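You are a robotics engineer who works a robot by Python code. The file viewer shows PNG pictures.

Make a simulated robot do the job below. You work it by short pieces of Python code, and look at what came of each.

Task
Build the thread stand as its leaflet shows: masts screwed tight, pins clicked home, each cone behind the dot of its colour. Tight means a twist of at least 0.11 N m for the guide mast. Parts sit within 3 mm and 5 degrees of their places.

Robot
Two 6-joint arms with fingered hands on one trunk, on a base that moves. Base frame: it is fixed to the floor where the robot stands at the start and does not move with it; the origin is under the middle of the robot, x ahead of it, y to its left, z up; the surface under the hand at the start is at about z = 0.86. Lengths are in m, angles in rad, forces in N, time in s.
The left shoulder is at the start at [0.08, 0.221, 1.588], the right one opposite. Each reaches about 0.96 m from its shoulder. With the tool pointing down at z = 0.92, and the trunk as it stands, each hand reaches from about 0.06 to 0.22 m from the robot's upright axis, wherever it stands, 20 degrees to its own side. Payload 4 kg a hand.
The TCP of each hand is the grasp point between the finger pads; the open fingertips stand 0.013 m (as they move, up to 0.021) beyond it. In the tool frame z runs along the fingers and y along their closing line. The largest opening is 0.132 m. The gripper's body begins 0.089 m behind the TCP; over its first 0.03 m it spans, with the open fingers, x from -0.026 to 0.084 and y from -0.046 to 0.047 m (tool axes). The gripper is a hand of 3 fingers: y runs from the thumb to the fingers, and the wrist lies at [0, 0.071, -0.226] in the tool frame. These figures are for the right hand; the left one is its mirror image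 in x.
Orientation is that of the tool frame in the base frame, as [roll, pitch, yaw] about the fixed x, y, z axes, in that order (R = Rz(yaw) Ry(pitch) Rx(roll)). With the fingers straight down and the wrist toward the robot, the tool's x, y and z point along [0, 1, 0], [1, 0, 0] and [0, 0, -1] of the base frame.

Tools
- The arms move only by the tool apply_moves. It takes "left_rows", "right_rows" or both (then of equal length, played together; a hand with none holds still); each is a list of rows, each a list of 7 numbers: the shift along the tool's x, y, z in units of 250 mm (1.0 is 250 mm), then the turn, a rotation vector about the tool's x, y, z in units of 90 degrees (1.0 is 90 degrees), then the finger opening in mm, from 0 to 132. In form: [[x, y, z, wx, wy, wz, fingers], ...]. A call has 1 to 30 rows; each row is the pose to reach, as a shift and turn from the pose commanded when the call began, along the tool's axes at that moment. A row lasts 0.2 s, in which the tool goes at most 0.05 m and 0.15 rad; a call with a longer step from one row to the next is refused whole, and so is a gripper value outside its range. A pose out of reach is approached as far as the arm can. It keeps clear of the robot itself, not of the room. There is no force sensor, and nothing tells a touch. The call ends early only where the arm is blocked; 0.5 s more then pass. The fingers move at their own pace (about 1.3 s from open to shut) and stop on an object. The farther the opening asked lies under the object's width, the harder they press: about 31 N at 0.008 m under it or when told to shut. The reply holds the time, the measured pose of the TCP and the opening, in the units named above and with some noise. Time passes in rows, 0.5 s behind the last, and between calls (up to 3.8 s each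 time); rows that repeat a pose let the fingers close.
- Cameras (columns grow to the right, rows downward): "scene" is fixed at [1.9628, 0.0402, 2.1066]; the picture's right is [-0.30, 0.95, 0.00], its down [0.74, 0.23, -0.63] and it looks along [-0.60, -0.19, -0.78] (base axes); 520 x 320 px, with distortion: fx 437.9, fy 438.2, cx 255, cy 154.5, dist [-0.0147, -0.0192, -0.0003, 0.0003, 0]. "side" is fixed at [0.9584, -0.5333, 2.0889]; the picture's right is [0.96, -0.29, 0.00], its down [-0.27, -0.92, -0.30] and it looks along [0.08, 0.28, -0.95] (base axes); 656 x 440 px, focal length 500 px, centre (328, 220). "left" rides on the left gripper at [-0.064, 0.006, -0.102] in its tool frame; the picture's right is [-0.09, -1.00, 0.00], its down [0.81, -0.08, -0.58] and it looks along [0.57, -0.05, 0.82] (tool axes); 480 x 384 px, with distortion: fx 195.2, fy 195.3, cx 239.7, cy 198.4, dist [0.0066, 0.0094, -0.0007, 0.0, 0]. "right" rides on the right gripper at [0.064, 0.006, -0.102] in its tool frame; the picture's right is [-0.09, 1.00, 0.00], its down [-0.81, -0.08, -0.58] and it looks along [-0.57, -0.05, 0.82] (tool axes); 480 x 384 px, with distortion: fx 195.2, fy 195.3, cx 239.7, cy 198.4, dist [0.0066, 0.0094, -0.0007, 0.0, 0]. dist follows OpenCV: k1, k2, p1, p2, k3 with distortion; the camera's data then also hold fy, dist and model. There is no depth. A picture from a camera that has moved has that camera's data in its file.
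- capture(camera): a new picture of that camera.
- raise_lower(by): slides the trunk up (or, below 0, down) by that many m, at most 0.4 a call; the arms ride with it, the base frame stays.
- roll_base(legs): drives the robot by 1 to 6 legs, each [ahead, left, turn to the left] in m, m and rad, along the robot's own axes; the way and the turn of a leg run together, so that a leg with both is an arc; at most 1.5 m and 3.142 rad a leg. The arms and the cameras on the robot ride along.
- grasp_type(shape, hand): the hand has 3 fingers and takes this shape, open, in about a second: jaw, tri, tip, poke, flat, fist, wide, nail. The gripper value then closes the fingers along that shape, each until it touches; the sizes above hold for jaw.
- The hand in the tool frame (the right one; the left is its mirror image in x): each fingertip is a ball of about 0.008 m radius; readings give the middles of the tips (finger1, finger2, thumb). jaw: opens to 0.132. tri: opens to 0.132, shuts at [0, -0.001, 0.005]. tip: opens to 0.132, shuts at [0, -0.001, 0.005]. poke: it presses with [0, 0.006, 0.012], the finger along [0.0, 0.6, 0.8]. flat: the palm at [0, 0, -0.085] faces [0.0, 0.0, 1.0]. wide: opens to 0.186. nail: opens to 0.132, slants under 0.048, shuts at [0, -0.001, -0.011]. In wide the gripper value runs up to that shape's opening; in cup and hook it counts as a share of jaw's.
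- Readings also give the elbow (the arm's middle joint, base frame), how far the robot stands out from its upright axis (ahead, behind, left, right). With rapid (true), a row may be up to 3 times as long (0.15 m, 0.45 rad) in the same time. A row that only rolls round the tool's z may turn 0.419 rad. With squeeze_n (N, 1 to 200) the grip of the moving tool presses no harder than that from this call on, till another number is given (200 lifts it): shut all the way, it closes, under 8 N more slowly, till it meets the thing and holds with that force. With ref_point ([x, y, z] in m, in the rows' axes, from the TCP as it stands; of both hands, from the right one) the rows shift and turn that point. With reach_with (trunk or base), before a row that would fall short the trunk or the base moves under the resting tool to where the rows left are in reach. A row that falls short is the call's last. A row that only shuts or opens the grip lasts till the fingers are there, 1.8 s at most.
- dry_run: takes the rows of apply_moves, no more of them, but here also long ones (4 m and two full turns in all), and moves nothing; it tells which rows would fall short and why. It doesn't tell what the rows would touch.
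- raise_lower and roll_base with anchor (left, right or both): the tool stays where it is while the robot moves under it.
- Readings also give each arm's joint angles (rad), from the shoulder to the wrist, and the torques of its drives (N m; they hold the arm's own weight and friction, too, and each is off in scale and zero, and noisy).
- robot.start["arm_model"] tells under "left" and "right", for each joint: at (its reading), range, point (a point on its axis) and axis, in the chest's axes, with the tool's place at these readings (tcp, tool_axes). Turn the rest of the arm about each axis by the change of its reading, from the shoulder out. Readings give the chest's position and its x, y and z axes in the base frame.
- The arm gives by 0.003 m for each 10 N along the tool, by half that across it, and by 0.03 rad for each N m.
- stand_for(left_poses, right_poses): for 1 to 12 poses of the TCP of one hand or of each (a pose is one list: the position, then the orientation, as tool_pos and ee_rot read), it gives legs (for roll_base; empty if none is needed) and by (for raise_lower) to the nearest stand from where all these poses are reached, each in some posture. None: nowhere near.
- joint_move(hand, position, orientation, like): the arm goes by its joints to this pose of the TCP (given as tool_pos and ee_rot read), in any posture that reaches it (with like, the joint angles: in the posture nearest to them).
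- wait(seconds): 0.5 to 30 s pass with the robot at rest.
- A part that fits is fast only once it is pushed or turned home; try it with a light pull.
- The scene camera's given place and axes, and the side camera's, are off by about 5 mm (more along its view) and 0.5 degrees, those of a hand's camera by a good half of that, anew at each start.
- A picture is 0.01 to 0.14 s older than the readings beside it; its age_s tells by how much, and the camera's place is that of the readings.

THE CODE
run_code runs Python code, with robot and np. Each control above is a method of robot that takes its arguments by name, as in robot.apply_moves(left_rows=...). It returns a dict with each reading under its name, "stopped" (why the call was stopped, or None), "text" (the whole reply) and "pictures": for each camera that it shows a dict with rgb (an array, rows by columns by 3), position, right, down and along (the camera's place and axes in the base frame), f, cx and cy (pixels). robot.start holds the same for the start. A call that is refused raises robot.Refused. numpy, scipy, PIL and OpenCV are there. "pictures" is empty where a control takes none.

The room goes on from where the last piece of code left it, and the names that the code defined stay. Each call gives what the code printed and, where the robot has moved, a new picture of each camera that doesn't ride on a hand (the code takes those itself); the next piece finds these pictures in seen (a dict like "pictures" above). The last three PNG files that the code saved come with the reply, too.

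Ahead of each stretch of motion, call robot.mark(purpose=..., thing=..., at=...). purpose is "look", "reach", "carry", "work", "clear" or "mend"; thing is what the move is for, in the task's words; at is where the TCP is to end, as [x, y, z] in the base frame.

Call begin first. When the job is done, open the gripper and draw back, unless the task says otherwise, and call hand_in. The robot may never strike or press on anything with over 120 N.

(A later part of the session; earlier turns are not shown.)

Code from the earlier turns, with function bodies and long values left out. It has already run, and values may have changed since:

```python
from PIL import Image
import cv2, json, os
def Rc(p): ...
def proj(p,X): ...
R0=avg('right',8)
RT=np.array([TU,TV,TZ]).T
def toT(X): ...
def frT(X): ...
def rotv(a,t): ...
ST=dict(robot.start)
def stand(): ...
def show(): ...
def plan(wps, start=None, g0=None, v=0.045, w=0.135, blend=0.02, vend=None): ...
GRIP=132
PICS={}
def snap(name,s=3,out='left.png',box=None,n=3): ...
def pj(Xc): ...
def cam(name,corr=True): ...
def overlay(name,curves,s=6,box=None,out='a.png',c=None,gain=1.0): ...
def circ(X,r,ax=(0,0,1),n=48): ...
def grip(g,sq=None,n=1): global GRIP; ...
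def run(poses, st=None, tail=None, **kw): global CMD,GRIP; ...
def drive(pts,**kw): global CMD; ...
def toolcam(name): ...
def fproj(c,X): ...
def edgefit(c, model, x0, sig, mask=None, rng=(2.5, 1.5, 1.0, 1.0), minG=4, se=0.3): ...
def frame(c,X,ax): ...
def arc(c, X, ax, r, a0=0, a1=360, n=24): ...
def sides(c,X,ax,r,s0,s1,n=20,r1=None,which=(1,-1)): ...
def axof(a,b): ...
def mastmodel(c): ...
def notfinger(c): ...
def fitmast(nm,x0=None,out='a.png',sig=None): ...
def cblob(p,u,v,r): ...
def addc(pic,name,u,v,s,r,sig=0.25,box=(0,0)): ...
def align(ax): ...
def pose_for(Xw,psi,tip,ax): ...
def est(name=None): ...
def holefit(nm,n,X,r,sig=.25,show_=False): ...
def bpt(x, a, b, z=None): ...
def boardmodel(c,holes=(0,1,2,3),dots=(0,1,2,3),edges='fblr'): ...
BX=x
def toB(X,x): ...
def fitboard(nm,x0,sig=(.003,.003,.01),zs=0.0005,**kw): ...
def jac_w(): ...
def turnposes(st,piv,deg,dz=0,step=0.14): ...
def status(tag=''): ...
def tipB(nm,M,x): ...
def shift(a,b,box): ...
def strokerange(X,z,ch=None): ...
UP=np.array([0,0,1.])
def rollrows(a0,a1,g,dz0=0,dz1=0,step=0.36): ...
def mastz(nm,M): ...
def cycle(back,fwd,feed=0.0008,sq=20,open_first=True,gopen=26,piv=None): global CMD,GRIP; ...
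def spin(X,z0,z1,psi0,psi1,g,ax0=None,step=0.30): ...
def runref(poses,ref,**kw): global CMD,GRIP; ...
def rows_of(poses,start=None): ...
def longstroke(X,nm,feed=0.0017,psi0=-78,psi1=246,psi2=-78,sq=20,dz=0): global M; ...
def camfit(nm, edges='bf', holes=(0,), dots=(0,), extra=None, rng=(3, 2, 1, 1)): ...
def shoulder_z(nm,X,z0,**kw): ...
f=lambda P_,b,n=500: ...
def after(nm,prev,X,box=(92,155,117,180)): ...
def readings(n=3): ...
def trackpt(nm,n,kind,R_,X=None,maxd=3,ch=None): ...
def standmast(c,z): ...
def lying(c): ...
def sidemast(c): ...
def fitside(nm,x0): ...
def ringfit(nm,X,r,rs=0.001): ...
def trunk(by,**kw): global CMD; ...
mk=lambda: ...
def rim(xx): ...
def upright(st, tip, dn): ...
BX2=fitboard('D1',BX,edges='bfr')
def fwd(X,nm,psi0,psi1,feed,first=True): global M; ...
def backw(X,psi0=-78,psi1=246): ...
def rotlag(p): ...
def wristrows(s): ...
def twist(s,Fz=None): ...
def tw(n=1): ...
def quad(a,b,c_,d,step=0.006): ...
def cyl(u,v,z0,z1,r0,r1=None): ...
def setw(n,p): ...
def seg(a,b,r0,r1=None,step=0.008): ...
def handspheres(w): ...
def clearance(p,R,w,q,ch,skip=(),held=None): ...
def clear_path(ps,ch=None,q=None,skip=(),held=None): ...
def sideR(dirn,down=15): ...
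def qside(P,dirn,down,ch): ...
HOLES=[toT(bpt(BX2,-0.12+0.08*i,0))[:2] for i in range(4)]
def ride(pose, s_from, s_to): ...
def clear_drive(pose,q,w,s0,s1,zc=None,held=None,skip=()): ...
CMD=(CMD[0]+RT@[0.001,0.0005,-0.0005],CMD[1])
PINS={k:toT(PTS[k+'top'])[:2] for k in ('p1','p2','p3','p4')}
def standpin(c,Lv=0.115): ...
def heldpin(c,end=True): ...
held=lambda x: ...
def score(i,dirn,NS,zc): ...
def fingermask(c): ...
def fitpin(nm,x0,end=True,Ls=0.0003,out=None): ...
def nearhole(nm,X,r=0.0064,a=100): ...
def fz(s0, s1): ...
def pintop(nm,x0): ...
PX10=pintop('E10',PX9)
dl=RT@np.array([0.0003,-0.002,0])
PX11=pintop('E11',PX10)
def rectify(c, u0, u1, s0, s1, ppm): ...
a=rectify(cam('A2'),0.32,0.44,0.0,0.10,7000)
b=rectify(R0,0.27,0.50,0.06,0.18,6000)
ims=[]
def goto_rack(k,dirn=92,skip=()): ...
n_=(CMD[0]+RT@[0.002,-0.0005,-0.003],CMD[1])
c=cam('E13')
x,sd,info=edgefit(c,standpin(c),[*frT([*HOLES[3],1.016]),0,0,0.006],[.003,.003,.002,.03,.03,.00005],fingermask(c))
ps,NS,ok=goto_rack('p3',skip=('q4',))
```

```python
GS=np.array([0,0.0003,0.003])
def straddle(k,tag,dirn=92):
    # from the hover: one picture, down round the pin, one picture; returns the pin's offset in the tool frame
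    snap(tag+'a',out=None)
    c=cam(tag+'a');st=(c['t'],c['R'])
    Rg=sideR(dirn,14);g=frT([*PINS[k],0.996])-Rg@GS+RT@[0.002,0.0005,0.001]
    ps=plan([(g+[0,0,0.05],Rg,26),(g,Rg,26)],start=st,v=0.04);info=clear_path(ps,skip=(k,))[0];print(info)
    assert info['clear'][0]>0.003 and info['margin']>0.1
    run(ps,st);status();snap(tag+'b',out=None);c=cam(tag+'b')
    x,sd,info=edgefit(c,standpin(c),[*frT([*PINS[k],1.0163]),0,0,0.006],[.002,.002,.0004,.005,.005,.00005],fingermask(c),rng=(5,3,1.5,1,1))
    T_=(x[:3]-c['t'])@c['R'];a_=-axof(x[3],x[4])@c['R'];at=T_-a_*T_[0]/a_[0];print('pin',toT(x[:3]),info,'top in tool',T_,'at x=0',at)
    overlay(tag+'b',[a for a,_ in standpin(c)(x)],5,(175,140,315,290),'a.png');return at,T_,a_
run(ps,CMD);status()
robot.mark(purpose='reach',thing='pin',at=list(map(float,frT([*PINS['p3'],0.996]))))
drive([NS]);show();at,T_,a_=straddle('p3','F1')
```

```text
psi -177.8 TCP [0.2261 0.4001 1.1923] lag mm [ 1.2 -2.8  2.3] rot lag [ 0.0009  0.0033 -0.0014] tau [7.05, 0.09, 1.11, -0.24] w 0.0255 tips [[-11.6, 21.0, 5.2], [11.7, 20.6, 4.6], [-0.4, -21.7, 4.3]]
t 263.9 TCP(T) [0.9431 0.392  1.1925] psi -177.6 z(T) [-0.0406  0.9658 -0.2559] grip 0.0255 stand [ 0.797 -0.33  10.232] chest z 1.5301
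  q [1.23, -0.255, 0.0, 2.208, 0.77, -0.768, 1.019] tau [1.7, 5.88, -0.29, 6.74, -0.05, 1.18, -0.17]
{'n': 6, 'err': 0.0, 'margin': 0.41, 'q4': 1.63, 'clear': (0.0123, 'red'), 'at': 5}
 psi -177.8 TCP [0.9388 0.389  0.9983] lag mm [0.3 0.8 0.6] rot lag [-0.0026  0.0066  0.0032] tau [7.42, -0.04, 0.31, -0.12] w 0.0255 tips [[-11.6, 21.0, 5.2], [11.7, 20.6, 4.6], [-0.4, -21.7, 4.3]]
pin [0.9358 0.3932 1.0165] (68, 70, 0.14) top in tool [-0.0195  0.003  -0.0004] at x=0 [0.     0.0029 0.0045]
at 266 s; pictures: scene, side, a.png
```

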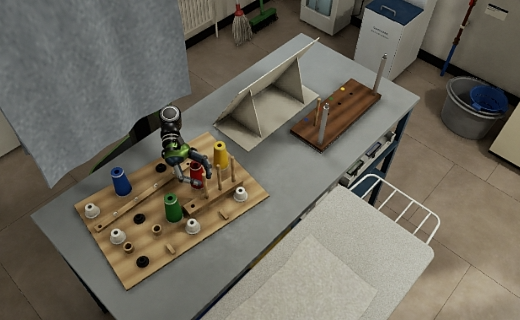

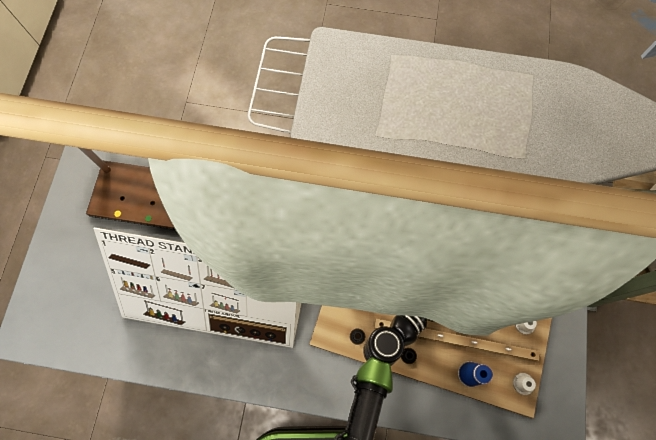

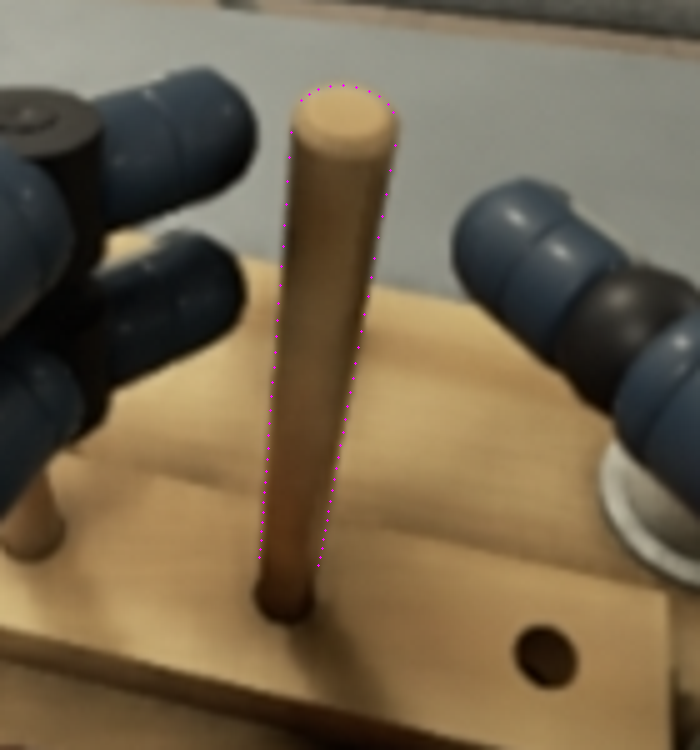

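```python
def pinch(at,T_,a_,tag):
    st=est(tag+'b');d=st[1]@(np.array([0,at[1]-GS[1],at[2]-GS[2]])+a_*(T_[0]+0.0212))
    run([(st[0]+d,st[1],24)],st,tail=4.5);status();snap(tag+'c',out=None)
    x,_,_=fitpin(tag+'c',[-0.0212,0.0005,-0.0025,0,0.25,0.145],end=False,out='a.png');return x
PX=pinch(at,T_,a_,'F1')
for i in (2,1,0):
    best=[]
    for dirn in (35,45,55,65,75,85,95):
        for u in (0.1,0.15,0.2,0.25,0.3):
            s=score(i,dirn,(u,-0.325,10),1.53)
            if s and s['clear'][0]>0.03: best.append((u,dirn,s['clear'][0],s['margin']))
    print(i+1,sorted(best,reverse=True)[:6])
```

```text
psi -177.7 TCP [0.9385 0.3931 0.9966] lag mm [2.3 2.9 1.2] rot lag [ 0.0081 -0.0029  0.001 ] tau [5.77, 0.05, -0.05, -0.07] w 0.0081 tips [[-12.1, 2.2, 0.8], [12.1, 7.6, 2.9], [0.8, -3.7, -0.9]]
F1c top [-0.0204  0.0021 -0.005 ] dir [-0.007   0.1985] L 0.145 at x=0 [ 0.002 -0.001] tip [0.1218 0.0011 0.0232] sd [0.0003 0.0007 0.0112 0.0003] (77, 100, 0.32)
3 []
2 [(0.15, 45, 0.0463, 0.16), (0.15, 35, 0.0646, -0.01), (0.1, 45, 0.0463, 0.26), (0.1, 35, 0.0646, 0.08)]
1 [(0.15, 85, 0.0405, 0.18), (0.1, 85, 0.0405, 0.33), (0.1, 75, 0.0547, 0.23), (0.1, 65, 0.0502, 0.17), (0.1, 55, 0.0453, 0.13)]
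at 267 s; pictures: scene, side, a.png
```

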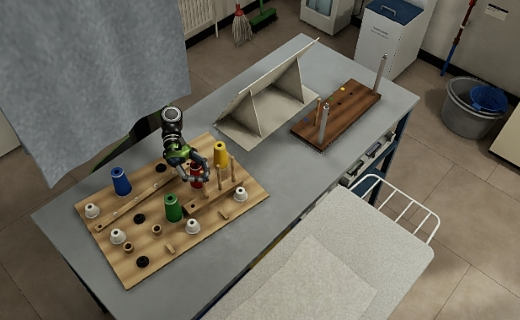

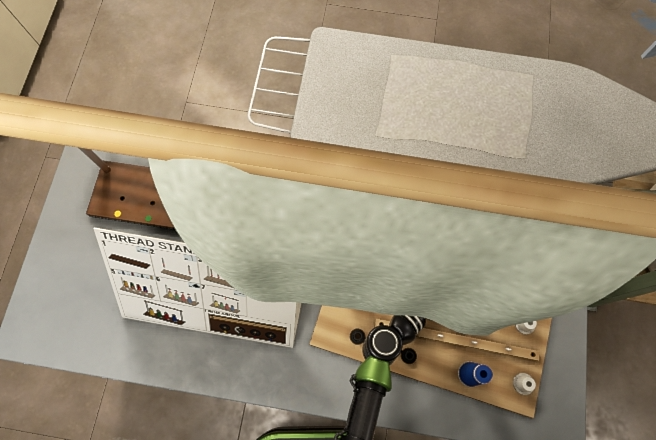

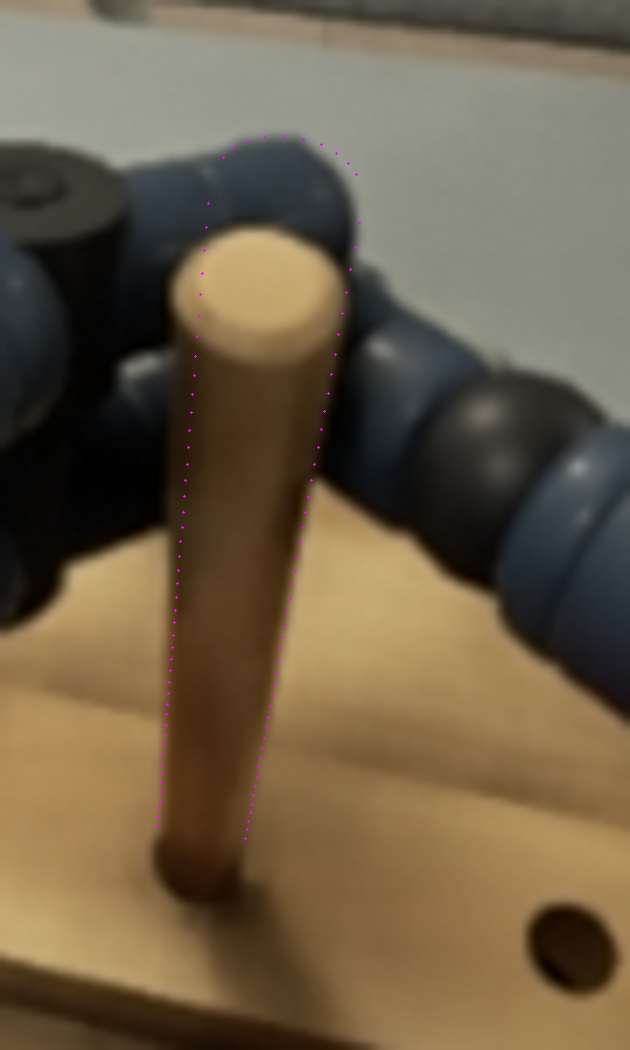

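```python
robot.mark(purpose='mend',thing='pin',at=list(map(float,CMD[0])))
def pinoffset(nm,k,out='a.png'):
    snap(nm,out=None);c=cam(nm);X0=frT([*PINS[k],1.0163])
    x,sd,info=edgefit(c,standpin(c),[*X0,0,0,0.006],[.003,.003,.0004,.015,.015,.00005],fingermask(c),rng=(6,4,2,1.5,1,1))
    T_=(x[:3]-c['t'])@c['R'];a_=-axof(x[3],x[4])@c['R'];at=T_-a_*T_[0]/a_[0];print('pin',toT(x[:3]),'lean',x[3:5],info,'top in tool',T_,'at x=0',at)
    overlay(nm,[a for a,_ in standpin(c)(x)],5,(175,140,315,290),out);return at,T_,a_
def nudge(d_tool,g):
    # small move relative to the commanded pose
    return run([(CMD[0]+CMD[1]@np.array(d_tool),CMD[1],g)],CMD)
run([(*CMD,24),(CMD[0]-CMD[1][:,2]*0.003,CMD[1],24)],CMD);status();at,T_,a_=pinoffset('F1d','p3')
```

```text
psi -177.8 TCP [0.937  0.387  0.9959] lag mm [ 0.7 -0.4 -0.2] rot lag [ 0.0061 -0.0049  0.0002] tau [7.09, 0.11, 0.31, -0.28] w 0.0241 tips [[-11.4, 19.8, 5.4], [12.4, 19.5, 4.9], [0.2, -21.6, 4.4]]
pin [0.9347 0.3821 1.016 ] lean [-0.039  -0.0436] (70, 70, 0.27) top in tool [-0.0182  0.0021 -0.0095] at x=0 [ 0.      0.0017 -0.0039]
at 269 s; pictures: scene, side, a.png
```

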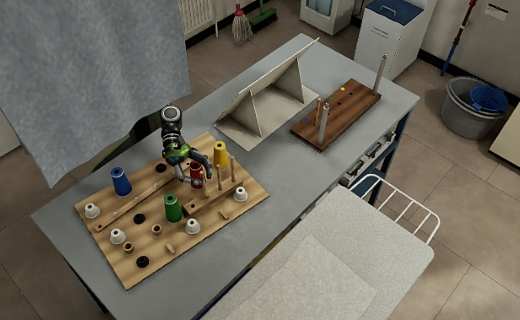

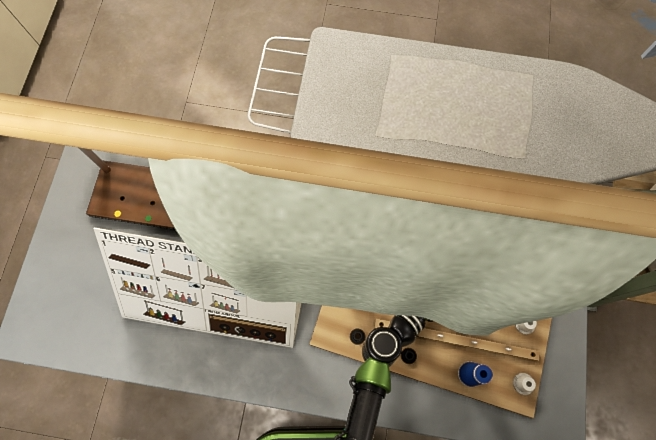

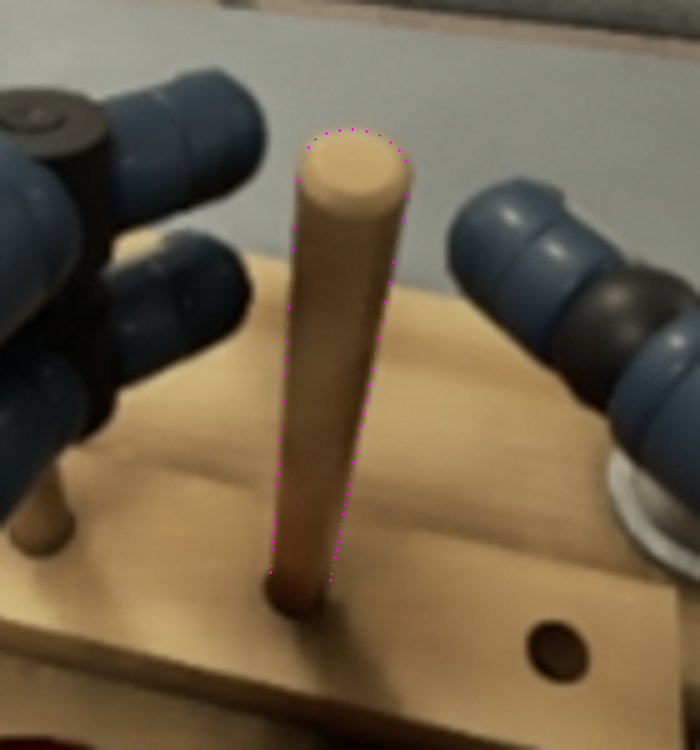

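```python
GS=np.array([0,0.0003,0.0047])
def recentre(at,T_,a_,slope=None,top=0.020):
    # commanded pose that puts the pin's axis through GS with its top `top` above, optionally at a given slope in the tool
    Pw=CMD[0]+CMD[1]@(T_+a_*top);R=CMD[1]
    if slope is not None: R=R@rotv([0,1,0],-(np.arctan2(a_[2],a_[0])-np.arctan(slope)))
    return Pw-R@GS,R
for sl in (0.25,0.2,0.16):
    t_=recentre(at,T_,a_,sl);print(sl,clear_path([(*t_,24)],skip=('p3',))[0],(RT.T@t_[1][:,2]))
t_=recentre(at,T_,a_,0.2)
if clear_path([(*t_,24)],skip=('p3',))[0]['clear'][0]>0.003:
    run([(*t_,24)],CMD);status();at,T_,a_=pinoffset('F1e','p3');print(a_)
```

```text
0.25 {'n': 1, 'err': 0.0, 'margin': 0.63, 'q4': 1.61, 'clear': (0.0087, 'red'), 'at': 0} [-0.0391  0.9804 -0.1932]
0.2 {'n': 1, 'err': 0.0, 'margin': 0.63, 'q4': 1.58, 'clear': (0.0063, 'red'), 'at': 0} [-0.0391  0.9885 -0.1463]
0.16 {'n': 1, 'err': 0.0, 'margin': 0.63, 'q4': 1.54, 'clear': (0.0043, 'red'), 'at': 0} [-0.039   0.9934 -0.1079]
 psi -178.1 TCP [0.9346 0.3792 0.9961] lag mm [-0.6  0.3 -0.7] rot lag [ 0.0024 -0.0076 -0.0047] tau [6.59, 0.11, -0.06, -0.22] w 0.0241 tips [[-11.4, 19.8, 5.4], [12.4, 19.5, 4.9], [0.2, -21.6, 4.4]]
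pin [0.9345 0.3847 1.0161] lean [-0.0311 -0.0312] (67, 70, 0.28) top in tool [-0.0205  0.0005  0.0033] at x=0 [0.     0.0003 0.0072]
[ 0.9827 -0.0128  0.1849]
at 270 s; pictures: scene, side, a.png
```

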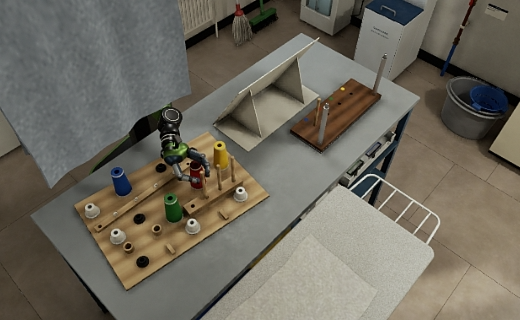

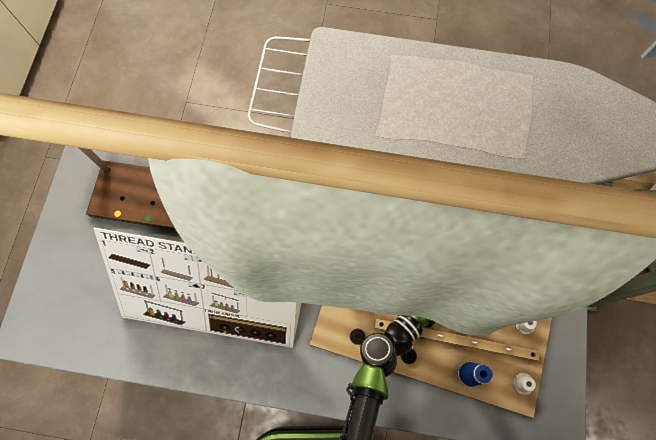

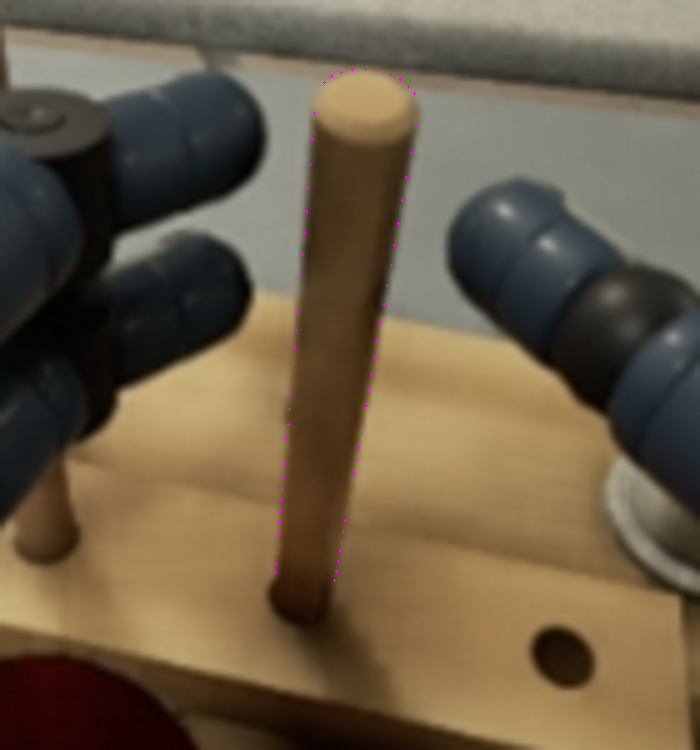

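```python
import inspect
show()
at,T_,a_=pinoffset('F1f','p3')
snap('F1g',s=2,out='left.png')
print(ST['left_fingertips'])
```

```text
t 269.6 TCP(T) [0.9346 0.3792 0.9961] psi -178.1 z(T) [-0.0333  0.989  -0.1443] grip 0.0241 stand [ 0.797 -0.33  10.232] chest z 1.5289
  q [1.257, -0.274, 0.0, 1.569, 1.82, -0.552, -0.258] tau [2.04, 4.63, -0.7, 6.59, 0.11, -0.06, -0.22]
pin [0.9346 0.3849 1.0161] lean [-0.029  -0.0282] (66, 70, 0.26) top in tool [-0.0205  0.0005  0.0035] at x=0 [0.     0.0003 0.0072]
[[-0.0114, 0.0198, 0.0054], [0.0124, 0.0195, 0.0049], [0.0002, -0.0216, 0.0044]]
at 270 s; pictures: a.png, left.png
```

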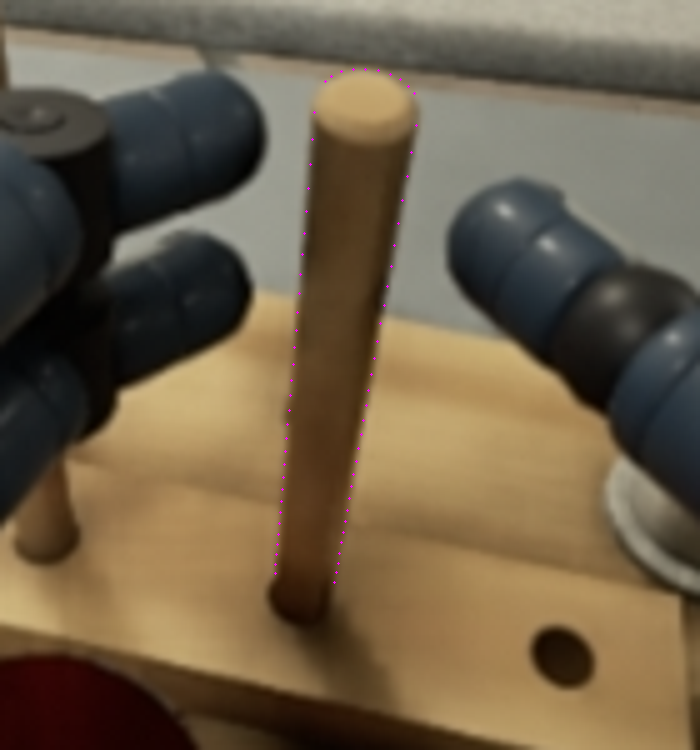

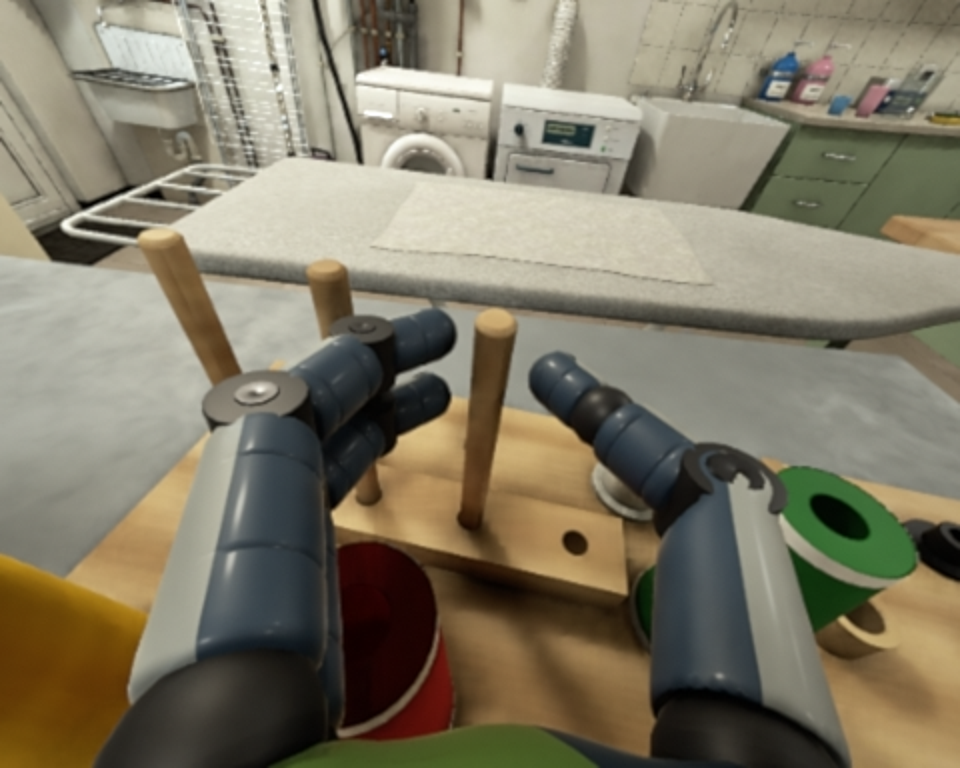

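```python
robot.mark(purpose='reach',thing='pin',at=[float(x) for x in CMD[0]+CMD[1]@np.array([0,0,0.0023])])
nudge([0,0,0.0023],24);status()
at,T_,a_=pinoffset('F1h','p3');print(a_)
```

```text
psi -178.1 TCP [0.9359 0.3817 0.9968] lag mm [0.8 0.5 0.4] rot lag [ 0.0024 -0.0076 -0.0047] tau [6.8, 0.02, -0.05, -0.18] w 0.0241 tips [[-11.4, 19.8, 5.4], [12.4, 19.5, 4.9], [0.2, -21.6, 4.4]]
pin [0.9357 0.3867 1.0168] lean [-0.024  -0.0216] (65, 70, 0.29) top in tool [-0.0206  0.0001  0.0029] at x=0 [ 0.     -0.0001  0.0066]
[ 0.9847 -0.0109  0.1739]
at 270 s; pictures: scene, side, a.png
```

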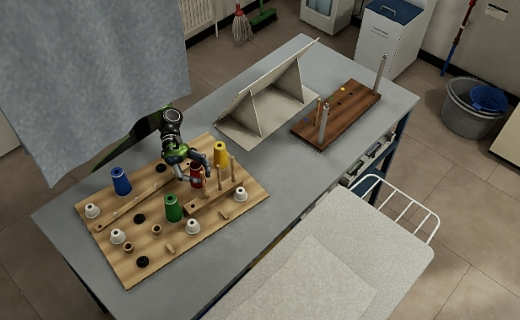

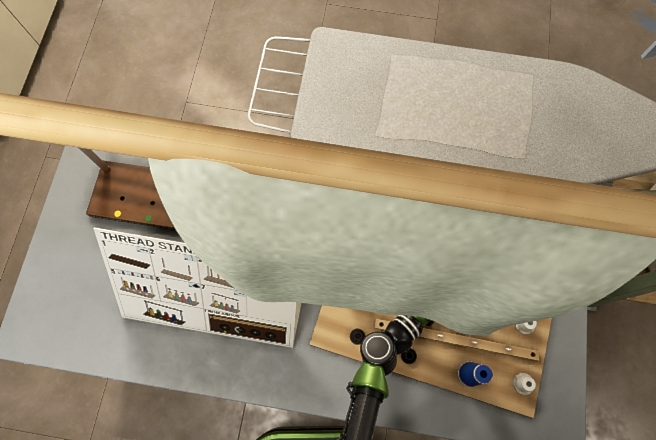

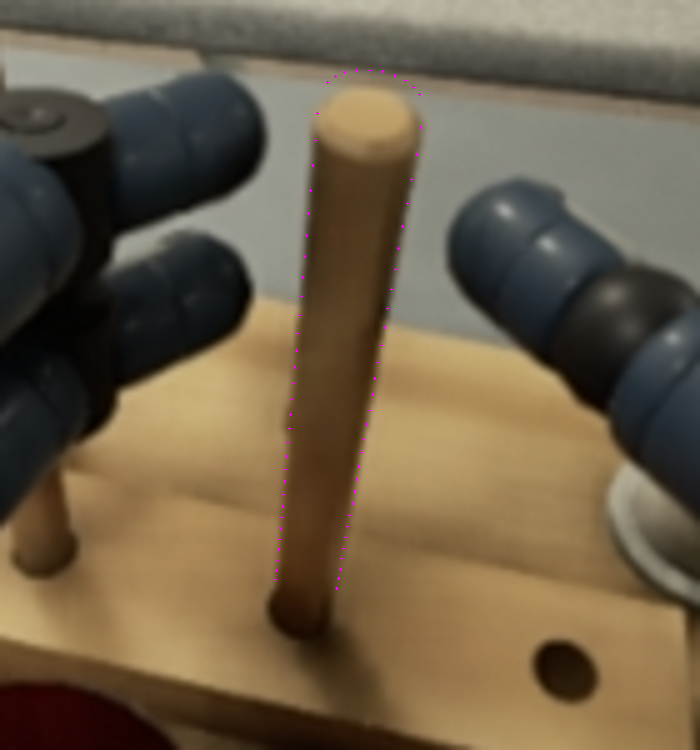

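```python
def pinoffset2(nm,X0,lean,out='a.png',new=True):
    if new: snap(nm,out=None)
    c=cam(nm)
    x,sd,info=edgefit(c,standpin(c),[*X0,*lean,0.006],[.003,.003,.0006,.015,.015,.00005],fingermask(c),rng=(2,1.5,1,1))
    T_=(x[:3]-c['t'])@c['R'];a_=-axof(x[3],x[4])@c['R'];at=T_-a_*T_[0]/a_[0];print('pin',toT(x[:3]),'lean',x[3:5],info,'top in tool',T_,'at x=0',at)
    overlay(nm,[a for a,_ in standpin(c)(x)],5,(175,140,315,290),out);return at,T_,a_
c=cam('F1h')
at,T_,a_=pinoffset2('F1h',c['t']+c['R']@np.array([-0.0205,0.0001,0.0010]),[-0.029,-0.028],new=False)
```

```text
pin [0.9356 0.3846 1.0179] lean [-0.0381 -0.0461] (63, 70, 0.17) top in tool [-0.0214  0.0003  0.0006] at x=0 [ 0.    -0.     0.005]
at 270 s; pictures: a.png
```

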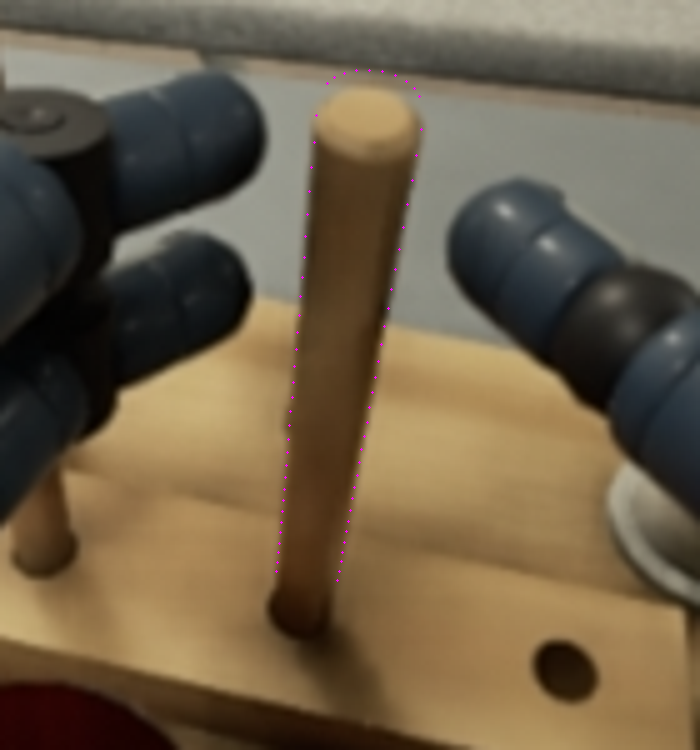

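```python
c=cam('F1h');X0=c['t']+c['R']@np.array([-0.0193,0.0001,0.0012])
x,sd,info=edgefit(c,standpin(c),[*X0,-0.035,-0.04,0.006],[.003,.003,.001,.015,.015,.00005],fingermask(c),rng=(1,1,.8,.8))
T_=(x[:3]-c['t'])@c['R'];a_=-axof(x[3],x[4])@c['R'];at=T_-a_*T_[0]/a_[0];print('pin',toT(x[:3]),'lean',x[3:5],info,'top in tool',T_,'at x=0',at,a_)
overlay('F1h',[a for a,_ in standpin(c)(x)],5,(175,140,315,290),'a.png');None
```

```text
pin [0.9355 0.3834 1.0164] lean [-0.0425 -0.0536] (65, 70, 0.19) top in tool [-0.0198  0.0004 -0.0003] at x=0 [0.     0.0001 0.0039] [ 0.9776 -0.0145  0.2099]
at 270 s; pictures: a.png
```

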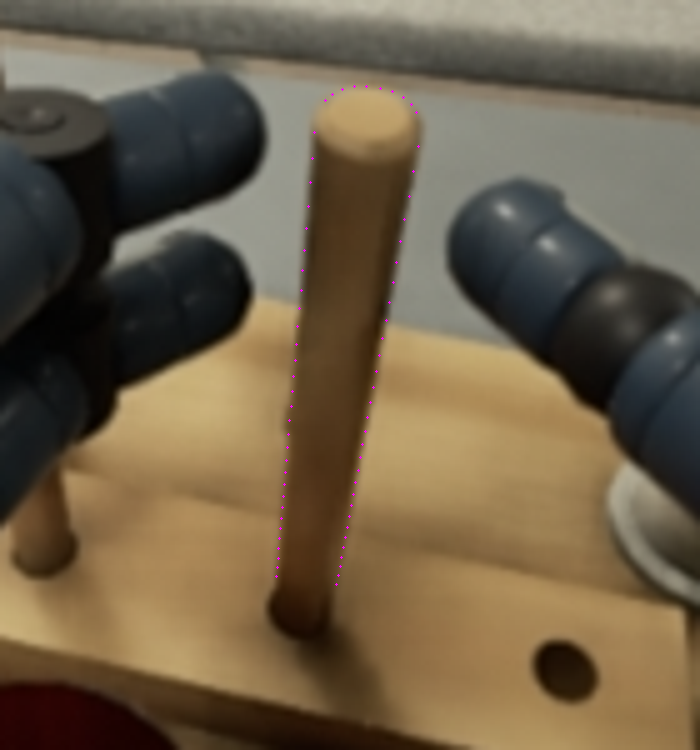

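```python
grip(4.5);status();snap('F1i',out=None)
x,tip,ax=fitpin('F1i',[-0.0198,0.0003,-0.0003,0,0.21,0.145],end=False,out='a.png')
```

```text
psi -177.9 TCP [0.9363 0.3827 0.9958] lag mm [ 1.2  1.5 -0.6] rot lag [ 0.0004 -0.0086 -0.0026] tau [6.15, -0.04, -0.14, -0.07] w 0.0098 tips [[-11.7, 10.2, 3.8], [12.9, 13.3, 4.3], [0.3, -8.9, 1.5]]
F1i top [-0.021   0.0029 -0.0032] dir [-0.0298  0.2247] L 0.145 at x=0 [0.0022 0.0015] tip [ 0.1204 -0.0014  0.0286] sd [0.0003 0.0006 0.0107 0.0003] (88, 100, 0.28)
at 272 s; pictures: scene, side, a.png
```

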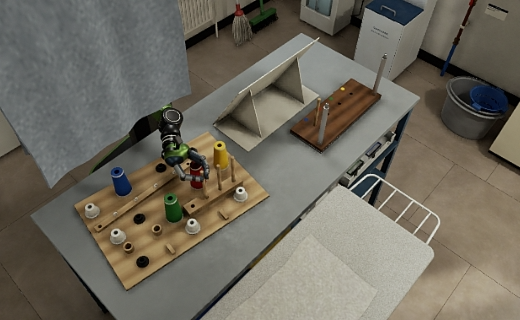

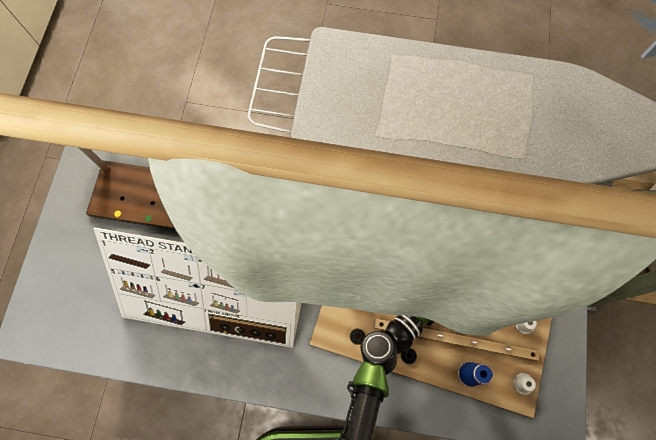

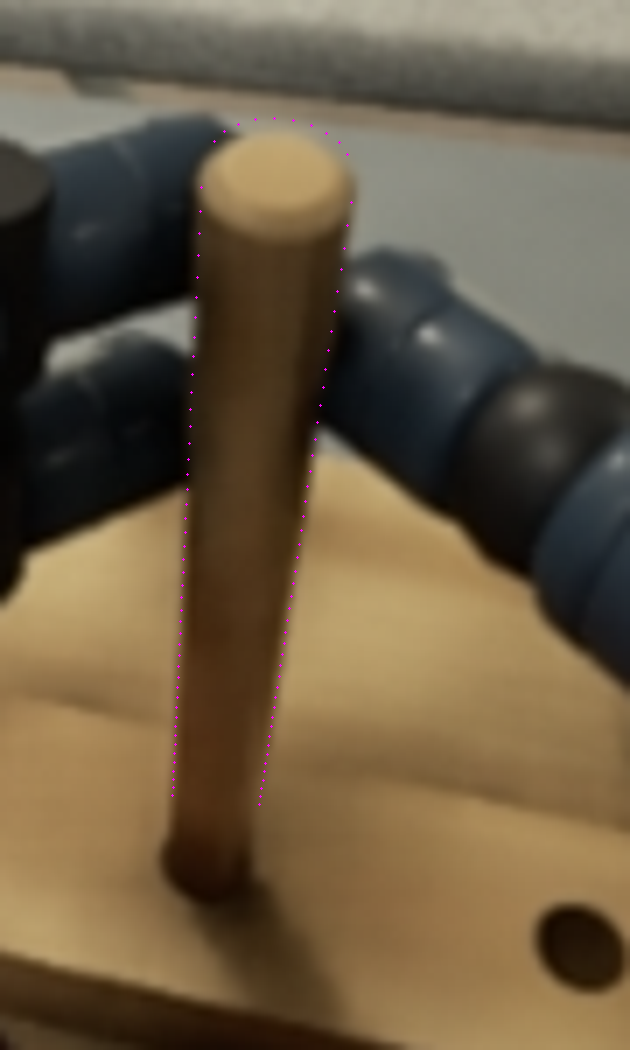

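```python
def fitpin2(nm,x0,end=True,Ls=0.0003,out=None,rng=(1,1,.8,.8)):
    c=toolcam(nm);x,sd,info=edgefit(c,heldpin(c,end),x0,[.001,.003,.001,.05,.03,Ls],fingermask(c),rng=rng);ax=np.array([1,x[3],x[4]]);ax/=np.linalg.norm(ax)
    print(nm,'top',x[:3],'dir',x[3:5],'L',x[5].round(4),'at x=0',(x[:3]-ax*x[0]/ax[0])[1:],'tip',x[:3]+ax*x[5],'sd',sd[[0,2,4,5]],info)
    if out: overlay(nm,[a for a,_ in heldpin(c,end)(x)],7,(205,140,295,290),out,c=c)
    return x,x[:3]+ax*x[5],ax
x,tip,ax=fitpin2('F1i',[-0.0198,0.0029,-0.0035,-0.03,0.225,0.145],end=False,out='a.png')
print(list(PICS.keys())[-45:])
for k in list(PICS.keys())[-30:]:
    s=PICS[k]['st'];print(k,s['clock'],s['left_grip_width'],np.round(np.array(s['left_fingertips'])*1000,1).tolist())
```

```text
F1i top [-0.0202  0.0029 -0.0046] dir [-0.0311  0.2441] L 0.145 at x=0 [0.0023 0.0004] tip [ 0.1206 -0.0015  0.0298] sd [0.0003 0.0006 0.0103 0.0003] (89, 100, 0.2)
['C4', 'C5', 'C6', 'C7', 'C8', 'C9', 'C10', 'C11', 'C12', 'D1', 'D2', 'D3', 'D4', 'D5', 'D6', 'D7', 'D8', 'D9', 'D10', 'D11', 'D12', 'D13', 'D14', 'E1', 'E2', 'E3', 'E4', 'E5', 'E6', 'E7', 'E8', 'E9', 'E10', 'E11', 'E12', 'E13', 'F1a', 'F1b', 'F1c', 'F1d', 'F1e', 'F1f', 'F1g', 'F1h', 'F1i']
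D7 180.0 0.0106 [[-12.3, 11.4, 5.1], [12.0, 10.1, 4.3], [-0.7, -11.4, 3.1]]
D8 191.1 0.0115 [[-11.8, 10.0, 5.0], [11.3, 9.4, 4.1], [0.1, -11.4, 1.7]]
D9 202.2 0.0111 [[-12.5, 11.5, 3.9], [11.6, 9.3, 4.9], [0.1, -11.9, 1.9]]
D10 207.9 0.0278 [[-11.1, 20.4, 4.9], [11.5, 21.3, 4.7], [-0.2, -21.9, 3.9]]
D11 211.1 0.0127 [[-11.5, 13.0, 3.9], [12.5, 10.5, 4.1], [0.5, -10.7, 2.3]]
D12 213.3 0.0126 [[-11.5, 13.0, 3.9], [11.9, 10.0, 3.1], [0.5, -10.7, 2.3]]
D13 215.3 0.0113 [[-12.1, 12.1, 3.6], [11.9, 10.0, 3.1], [-0.3, -11.0, 2.5]]
D14 224.0 0.0098 [[-11.5, 14.5, 4.4], [12.1, 2.6, 2.5], [0.4, -10.2, 2.1]]
E1 232.6 0.0301 [[-11.9, 23.3, 5.4], [12.0, 23.6, 5.0], [0.3, -24.0, 3.6]]
E2 234.4 0.0267 [[-12.0, 21.5, 5.3], [11.9, 20.2, 4.9], [-0.3, -22.7, 4.8]]
E3 236.2 0.0131 [[-12.2, 11.2, 3.4], [12.6, 11.3, 4.4], [-0.5, -10.1, 1.1]]
E4 237.2 0.0131 [[-12.2, 11.2, 3.4], [12.6, 11.3, 4.4], [-0.5, -10.1, 1.1]]
E5 246.1 0.0124 [[-11.2, 10.0, 3.0], [11.7, 11.5, 3.7], [-0.3, -11.1, 1.8]]
E6 247.6 0.0124 [[-11.2, 10.0, 3.0], [11.7, 11.5, 3.7], [-0.3, -11.1, 1.8]]
E7 249.2 0.0124 [[-11.2, 10.0, 3.0], [12.6, 9.8, 2.5], [-0.3, -11.1, 1.8]]
E8 250.1 0.0125 [[-11.2, 10.0, 3.0], [12.6, 9.8, 2.5], [-0.3, -11.1, 1.8]]
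E9 251.0 0.0124 [[-11.2, 10.0, 3.0], [12.6, 9.8, 2.5], [-0.3, -11.1, 1.8]]
E10 252.0 0.0141 [[-12.2, 10.2, 3.8], [12.3, 11.4, 2.9], [0.5, -10.7, 0.3]]
E11 252.9 0.0141 [[-12.2, 10.2, 3.8], [12.6, 12.3, 4.0], [0.6, -8.6, 0.4]]
E12 253.5 0.0139 [[-12.2, 10.2, 3.8], [12.6, 12.3, 4.0], [0.6, -10.2, 1.9]]
E13 255.5 0.0255 [[-11.6, 21.0, 5.2], [11.7, 20.6, 4.6], [0.2, -21.1, 3.6]]
F1a 263.9 0.0255 [[-11.6, 21.0, 5.2], [11.7, 20.6, 4.6], [-0.4, -21.7, 4.3]]
F1b 265.8 0.0255 [[-11.6, 21.0, 5.2], [11.7, 20.6, 4.6], [-0.4, -21.7, 4.3]]
F1c 267.1 0.0081 [[-12.1, 2.2, 0.8], [12.1, 7.6, 2.9], [0.8, -3.7, -0.9]]
F1d 268.8 0.0241 [[-11.4, 19.8, 5.4], [12.4, 19.5, 4.9], [0.2, -21.6, 4.4]]
F1e 269.6 0.0241 [[-11.4, 19.8, 5.4], [12.4, 19.5, 4.9], [0.2, -21.6, 4.4]]
F1f 269.6 0.0241 [[-11.4, 19.8, 5.4], [12.4, 19.5, 4.9], [0.2, -21.6, 4.4]]
F1g 269.6 0.0241 [[-11.4, 19.8, 5.4], [12.4, 19.5, 4.9], [0.2, -21.6, 4.4]]
F1h 270.2 0.0241 [[-11.4, 19.8, 5.4], [12.4, 19.5, 4.9], [0.2, -21.6, 4.4]]
F1i 271.7 0.0098 [[-11.7, 10.2, 3.8], [12.9, 13.3, 4.3], [0.3, -8.9, 1.5]]
at 272 s; pictures: a.png
```

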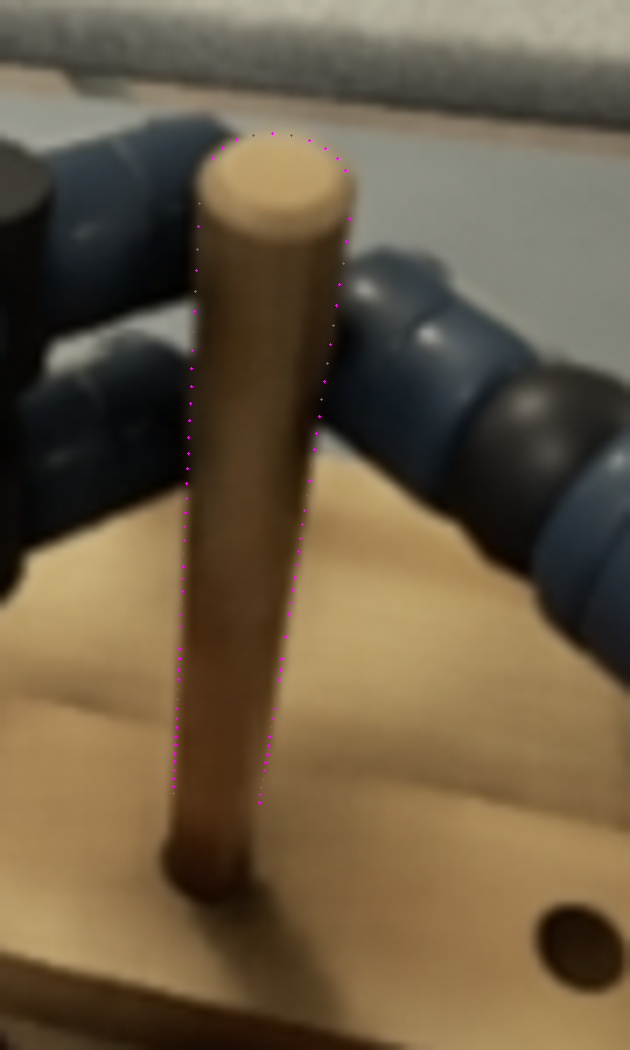

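```python
x3,_,_=fitpin2('E3',[-0.0212,0.0005,-0.0025,0,0.25,0.145],end=False,rng=(2,1,1,.8))
d=np.array([0,0.0016,-0.0040]);P=CMD[0]+CMD[1]@d
robot.mark(purpose='mend',thing='pin',at=[float(x) for x in P])
run([(CMD[0],CMD[1],24),(P,CMD[1],24)],CMD);status()
snap('F1j',out=None)
x,tip,ax=fitpin2('F1j',[-0.0202,0.001,0.0005,-0.03,0.24,0.145],end=False,out='a.png',rng=(3,2,1,1))
```

```text
E3 top [-0.0215  0.0013 -0.002 ] dir [-0.0147  0.2876] L 0.145 at x=0 [0.001  0.0042] tip [ 0.1178 -0.0008  0.038 ] sd [0.0003 0.0006 0.0102 0.0003] (85, 100, 0.2)
 psi -178.0 TCP [0.934  0.3773 0.997 ] lag mm [ 0.3  0.1 -0. ] rot lag [ 0.0013 -0.007  -0.0038] tau [7.32, 0.06, -0.14, -0.25] w 0.0255 tips [[-11.4, 20.6, 5.4], [12.4, 19.9, 5.4], [0.8, -21.4, 4.0]]
F1j top [-0.0211  0.0002  0.0019] dir [-0.0271  0.251 ] L 0.145 at x=0 [-0.0003  0.0072] tip [ 0.1195 -0.0036  0.0372] sd [0.0002 0.0006 0.0103 0.0003] (96, 100, 0.18)
at 273 s; pictures: scene, side, a.png
```

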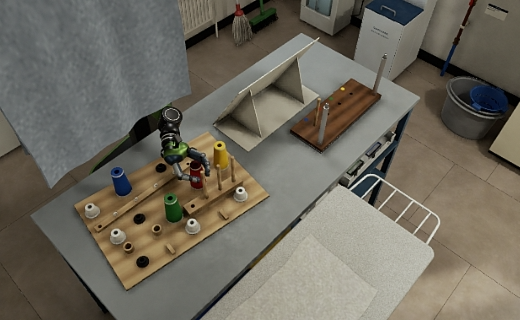

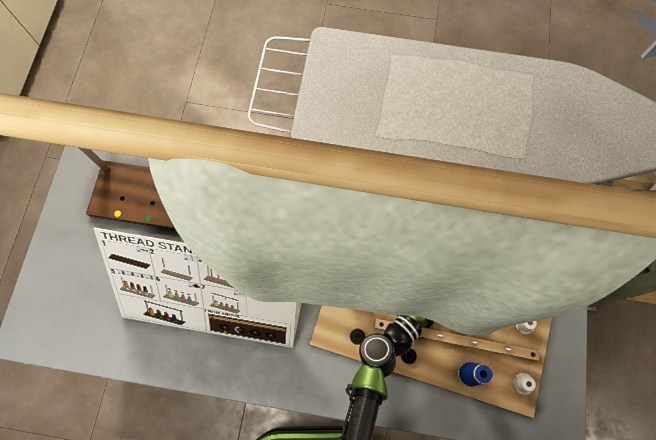

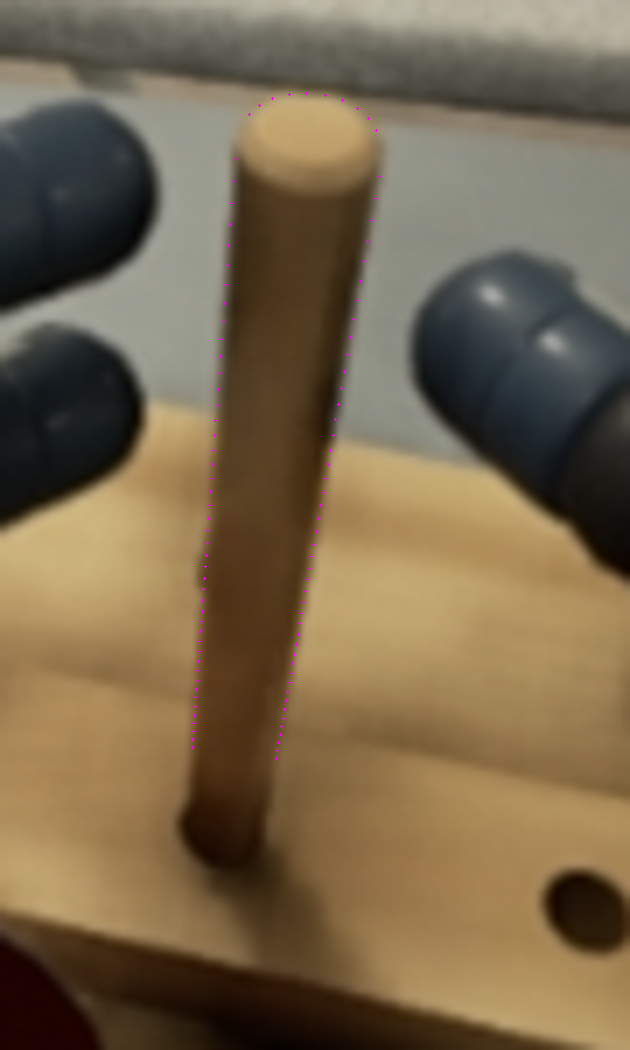

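```python
robot.mark(purpose='reach',thing='pin',at=[float(x) for x in CMD[0]])
grip(4.5);status();snap('F1k',out=None)
x,tip,ax=fitpin2('F1k',[-0.0211,0.001,-0.001,-0.025,0.265,0.145],end=False,out='a.png',rng=(2,1.5,1,1))
```

```text
psi -178.0 TCP [0.934  0.3774 0.997 ] lag mm [ 0.3  0.2 -0. ] rot lag [ 0.0013 -0.007  -0.0038] tau [6.9, 0.07, -0.12, -0.21] w 0.0063 tips [[-13.1, 5.9, 3.8], [11.9, 5.2, 3.0], [0.4, -1.2, -1.0]]
F1k top [-0.0207  0.002  -0.0015] dir [-0.0545  0.258 ] L 0.145 at x=0 [0.0008 0.0039] tip [ 0.1195 -0.0057  0.0347] sd [0.0003 0.0009 0.0145 0.0003] (42, 100, 0.36)
at 275 s; pictures: scene, side, a.png
```

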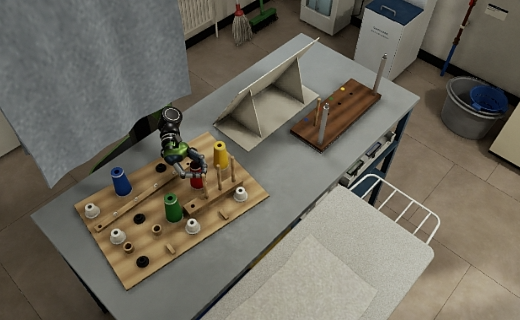

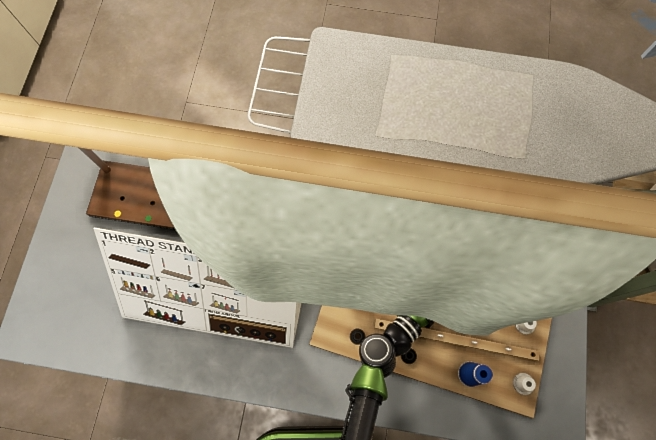

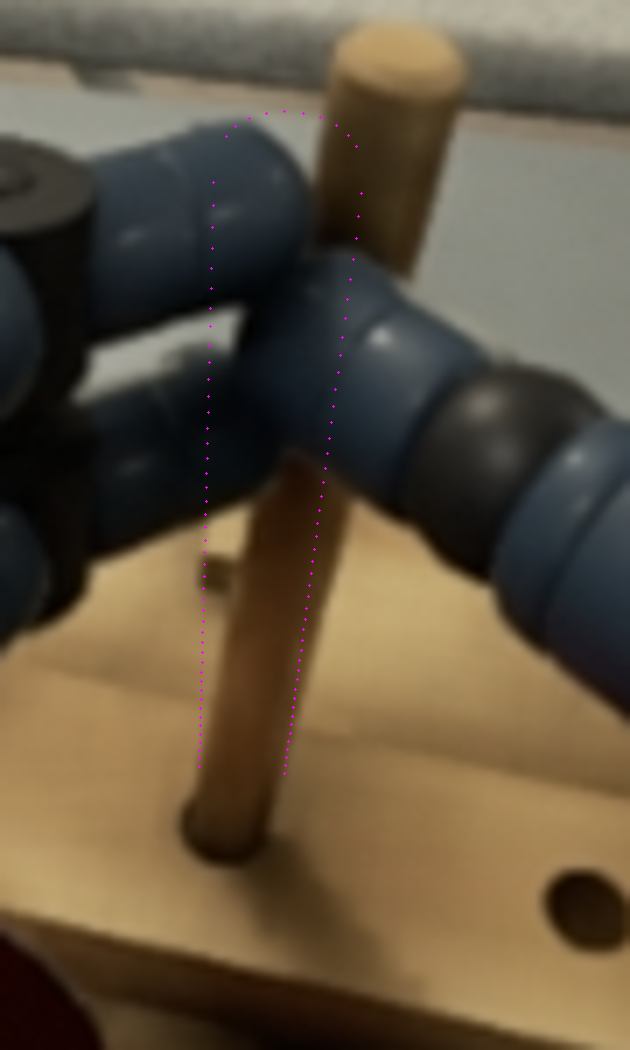

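```python
x,tip,ax=fitpin2('F1k',[-0.022,-0.009,0.018,0.05,0.10,0.145],end=False,out='a.png',rng=(6,4,3,2,1,1))
c=cam('F1k');print(toT(c['t']+c['R']@x[:3]),toT(c['t']+c['R']@tip))
```

```text
F1k top [-0.0227 -0.0086  0.0182] dir [0.0348 0.1302] L 0.145 at x=0 [-0.0078  0.0211] tip [ 0.121  -0.0036  0.0369] sd [0.0003 0.0008 0.0126 0.0003] (63, 100, 0.27)
[0.9415 0.3978 1.0167] [0.9369 0.3953 0.8718]
at 275 s; pictures: a.png
```

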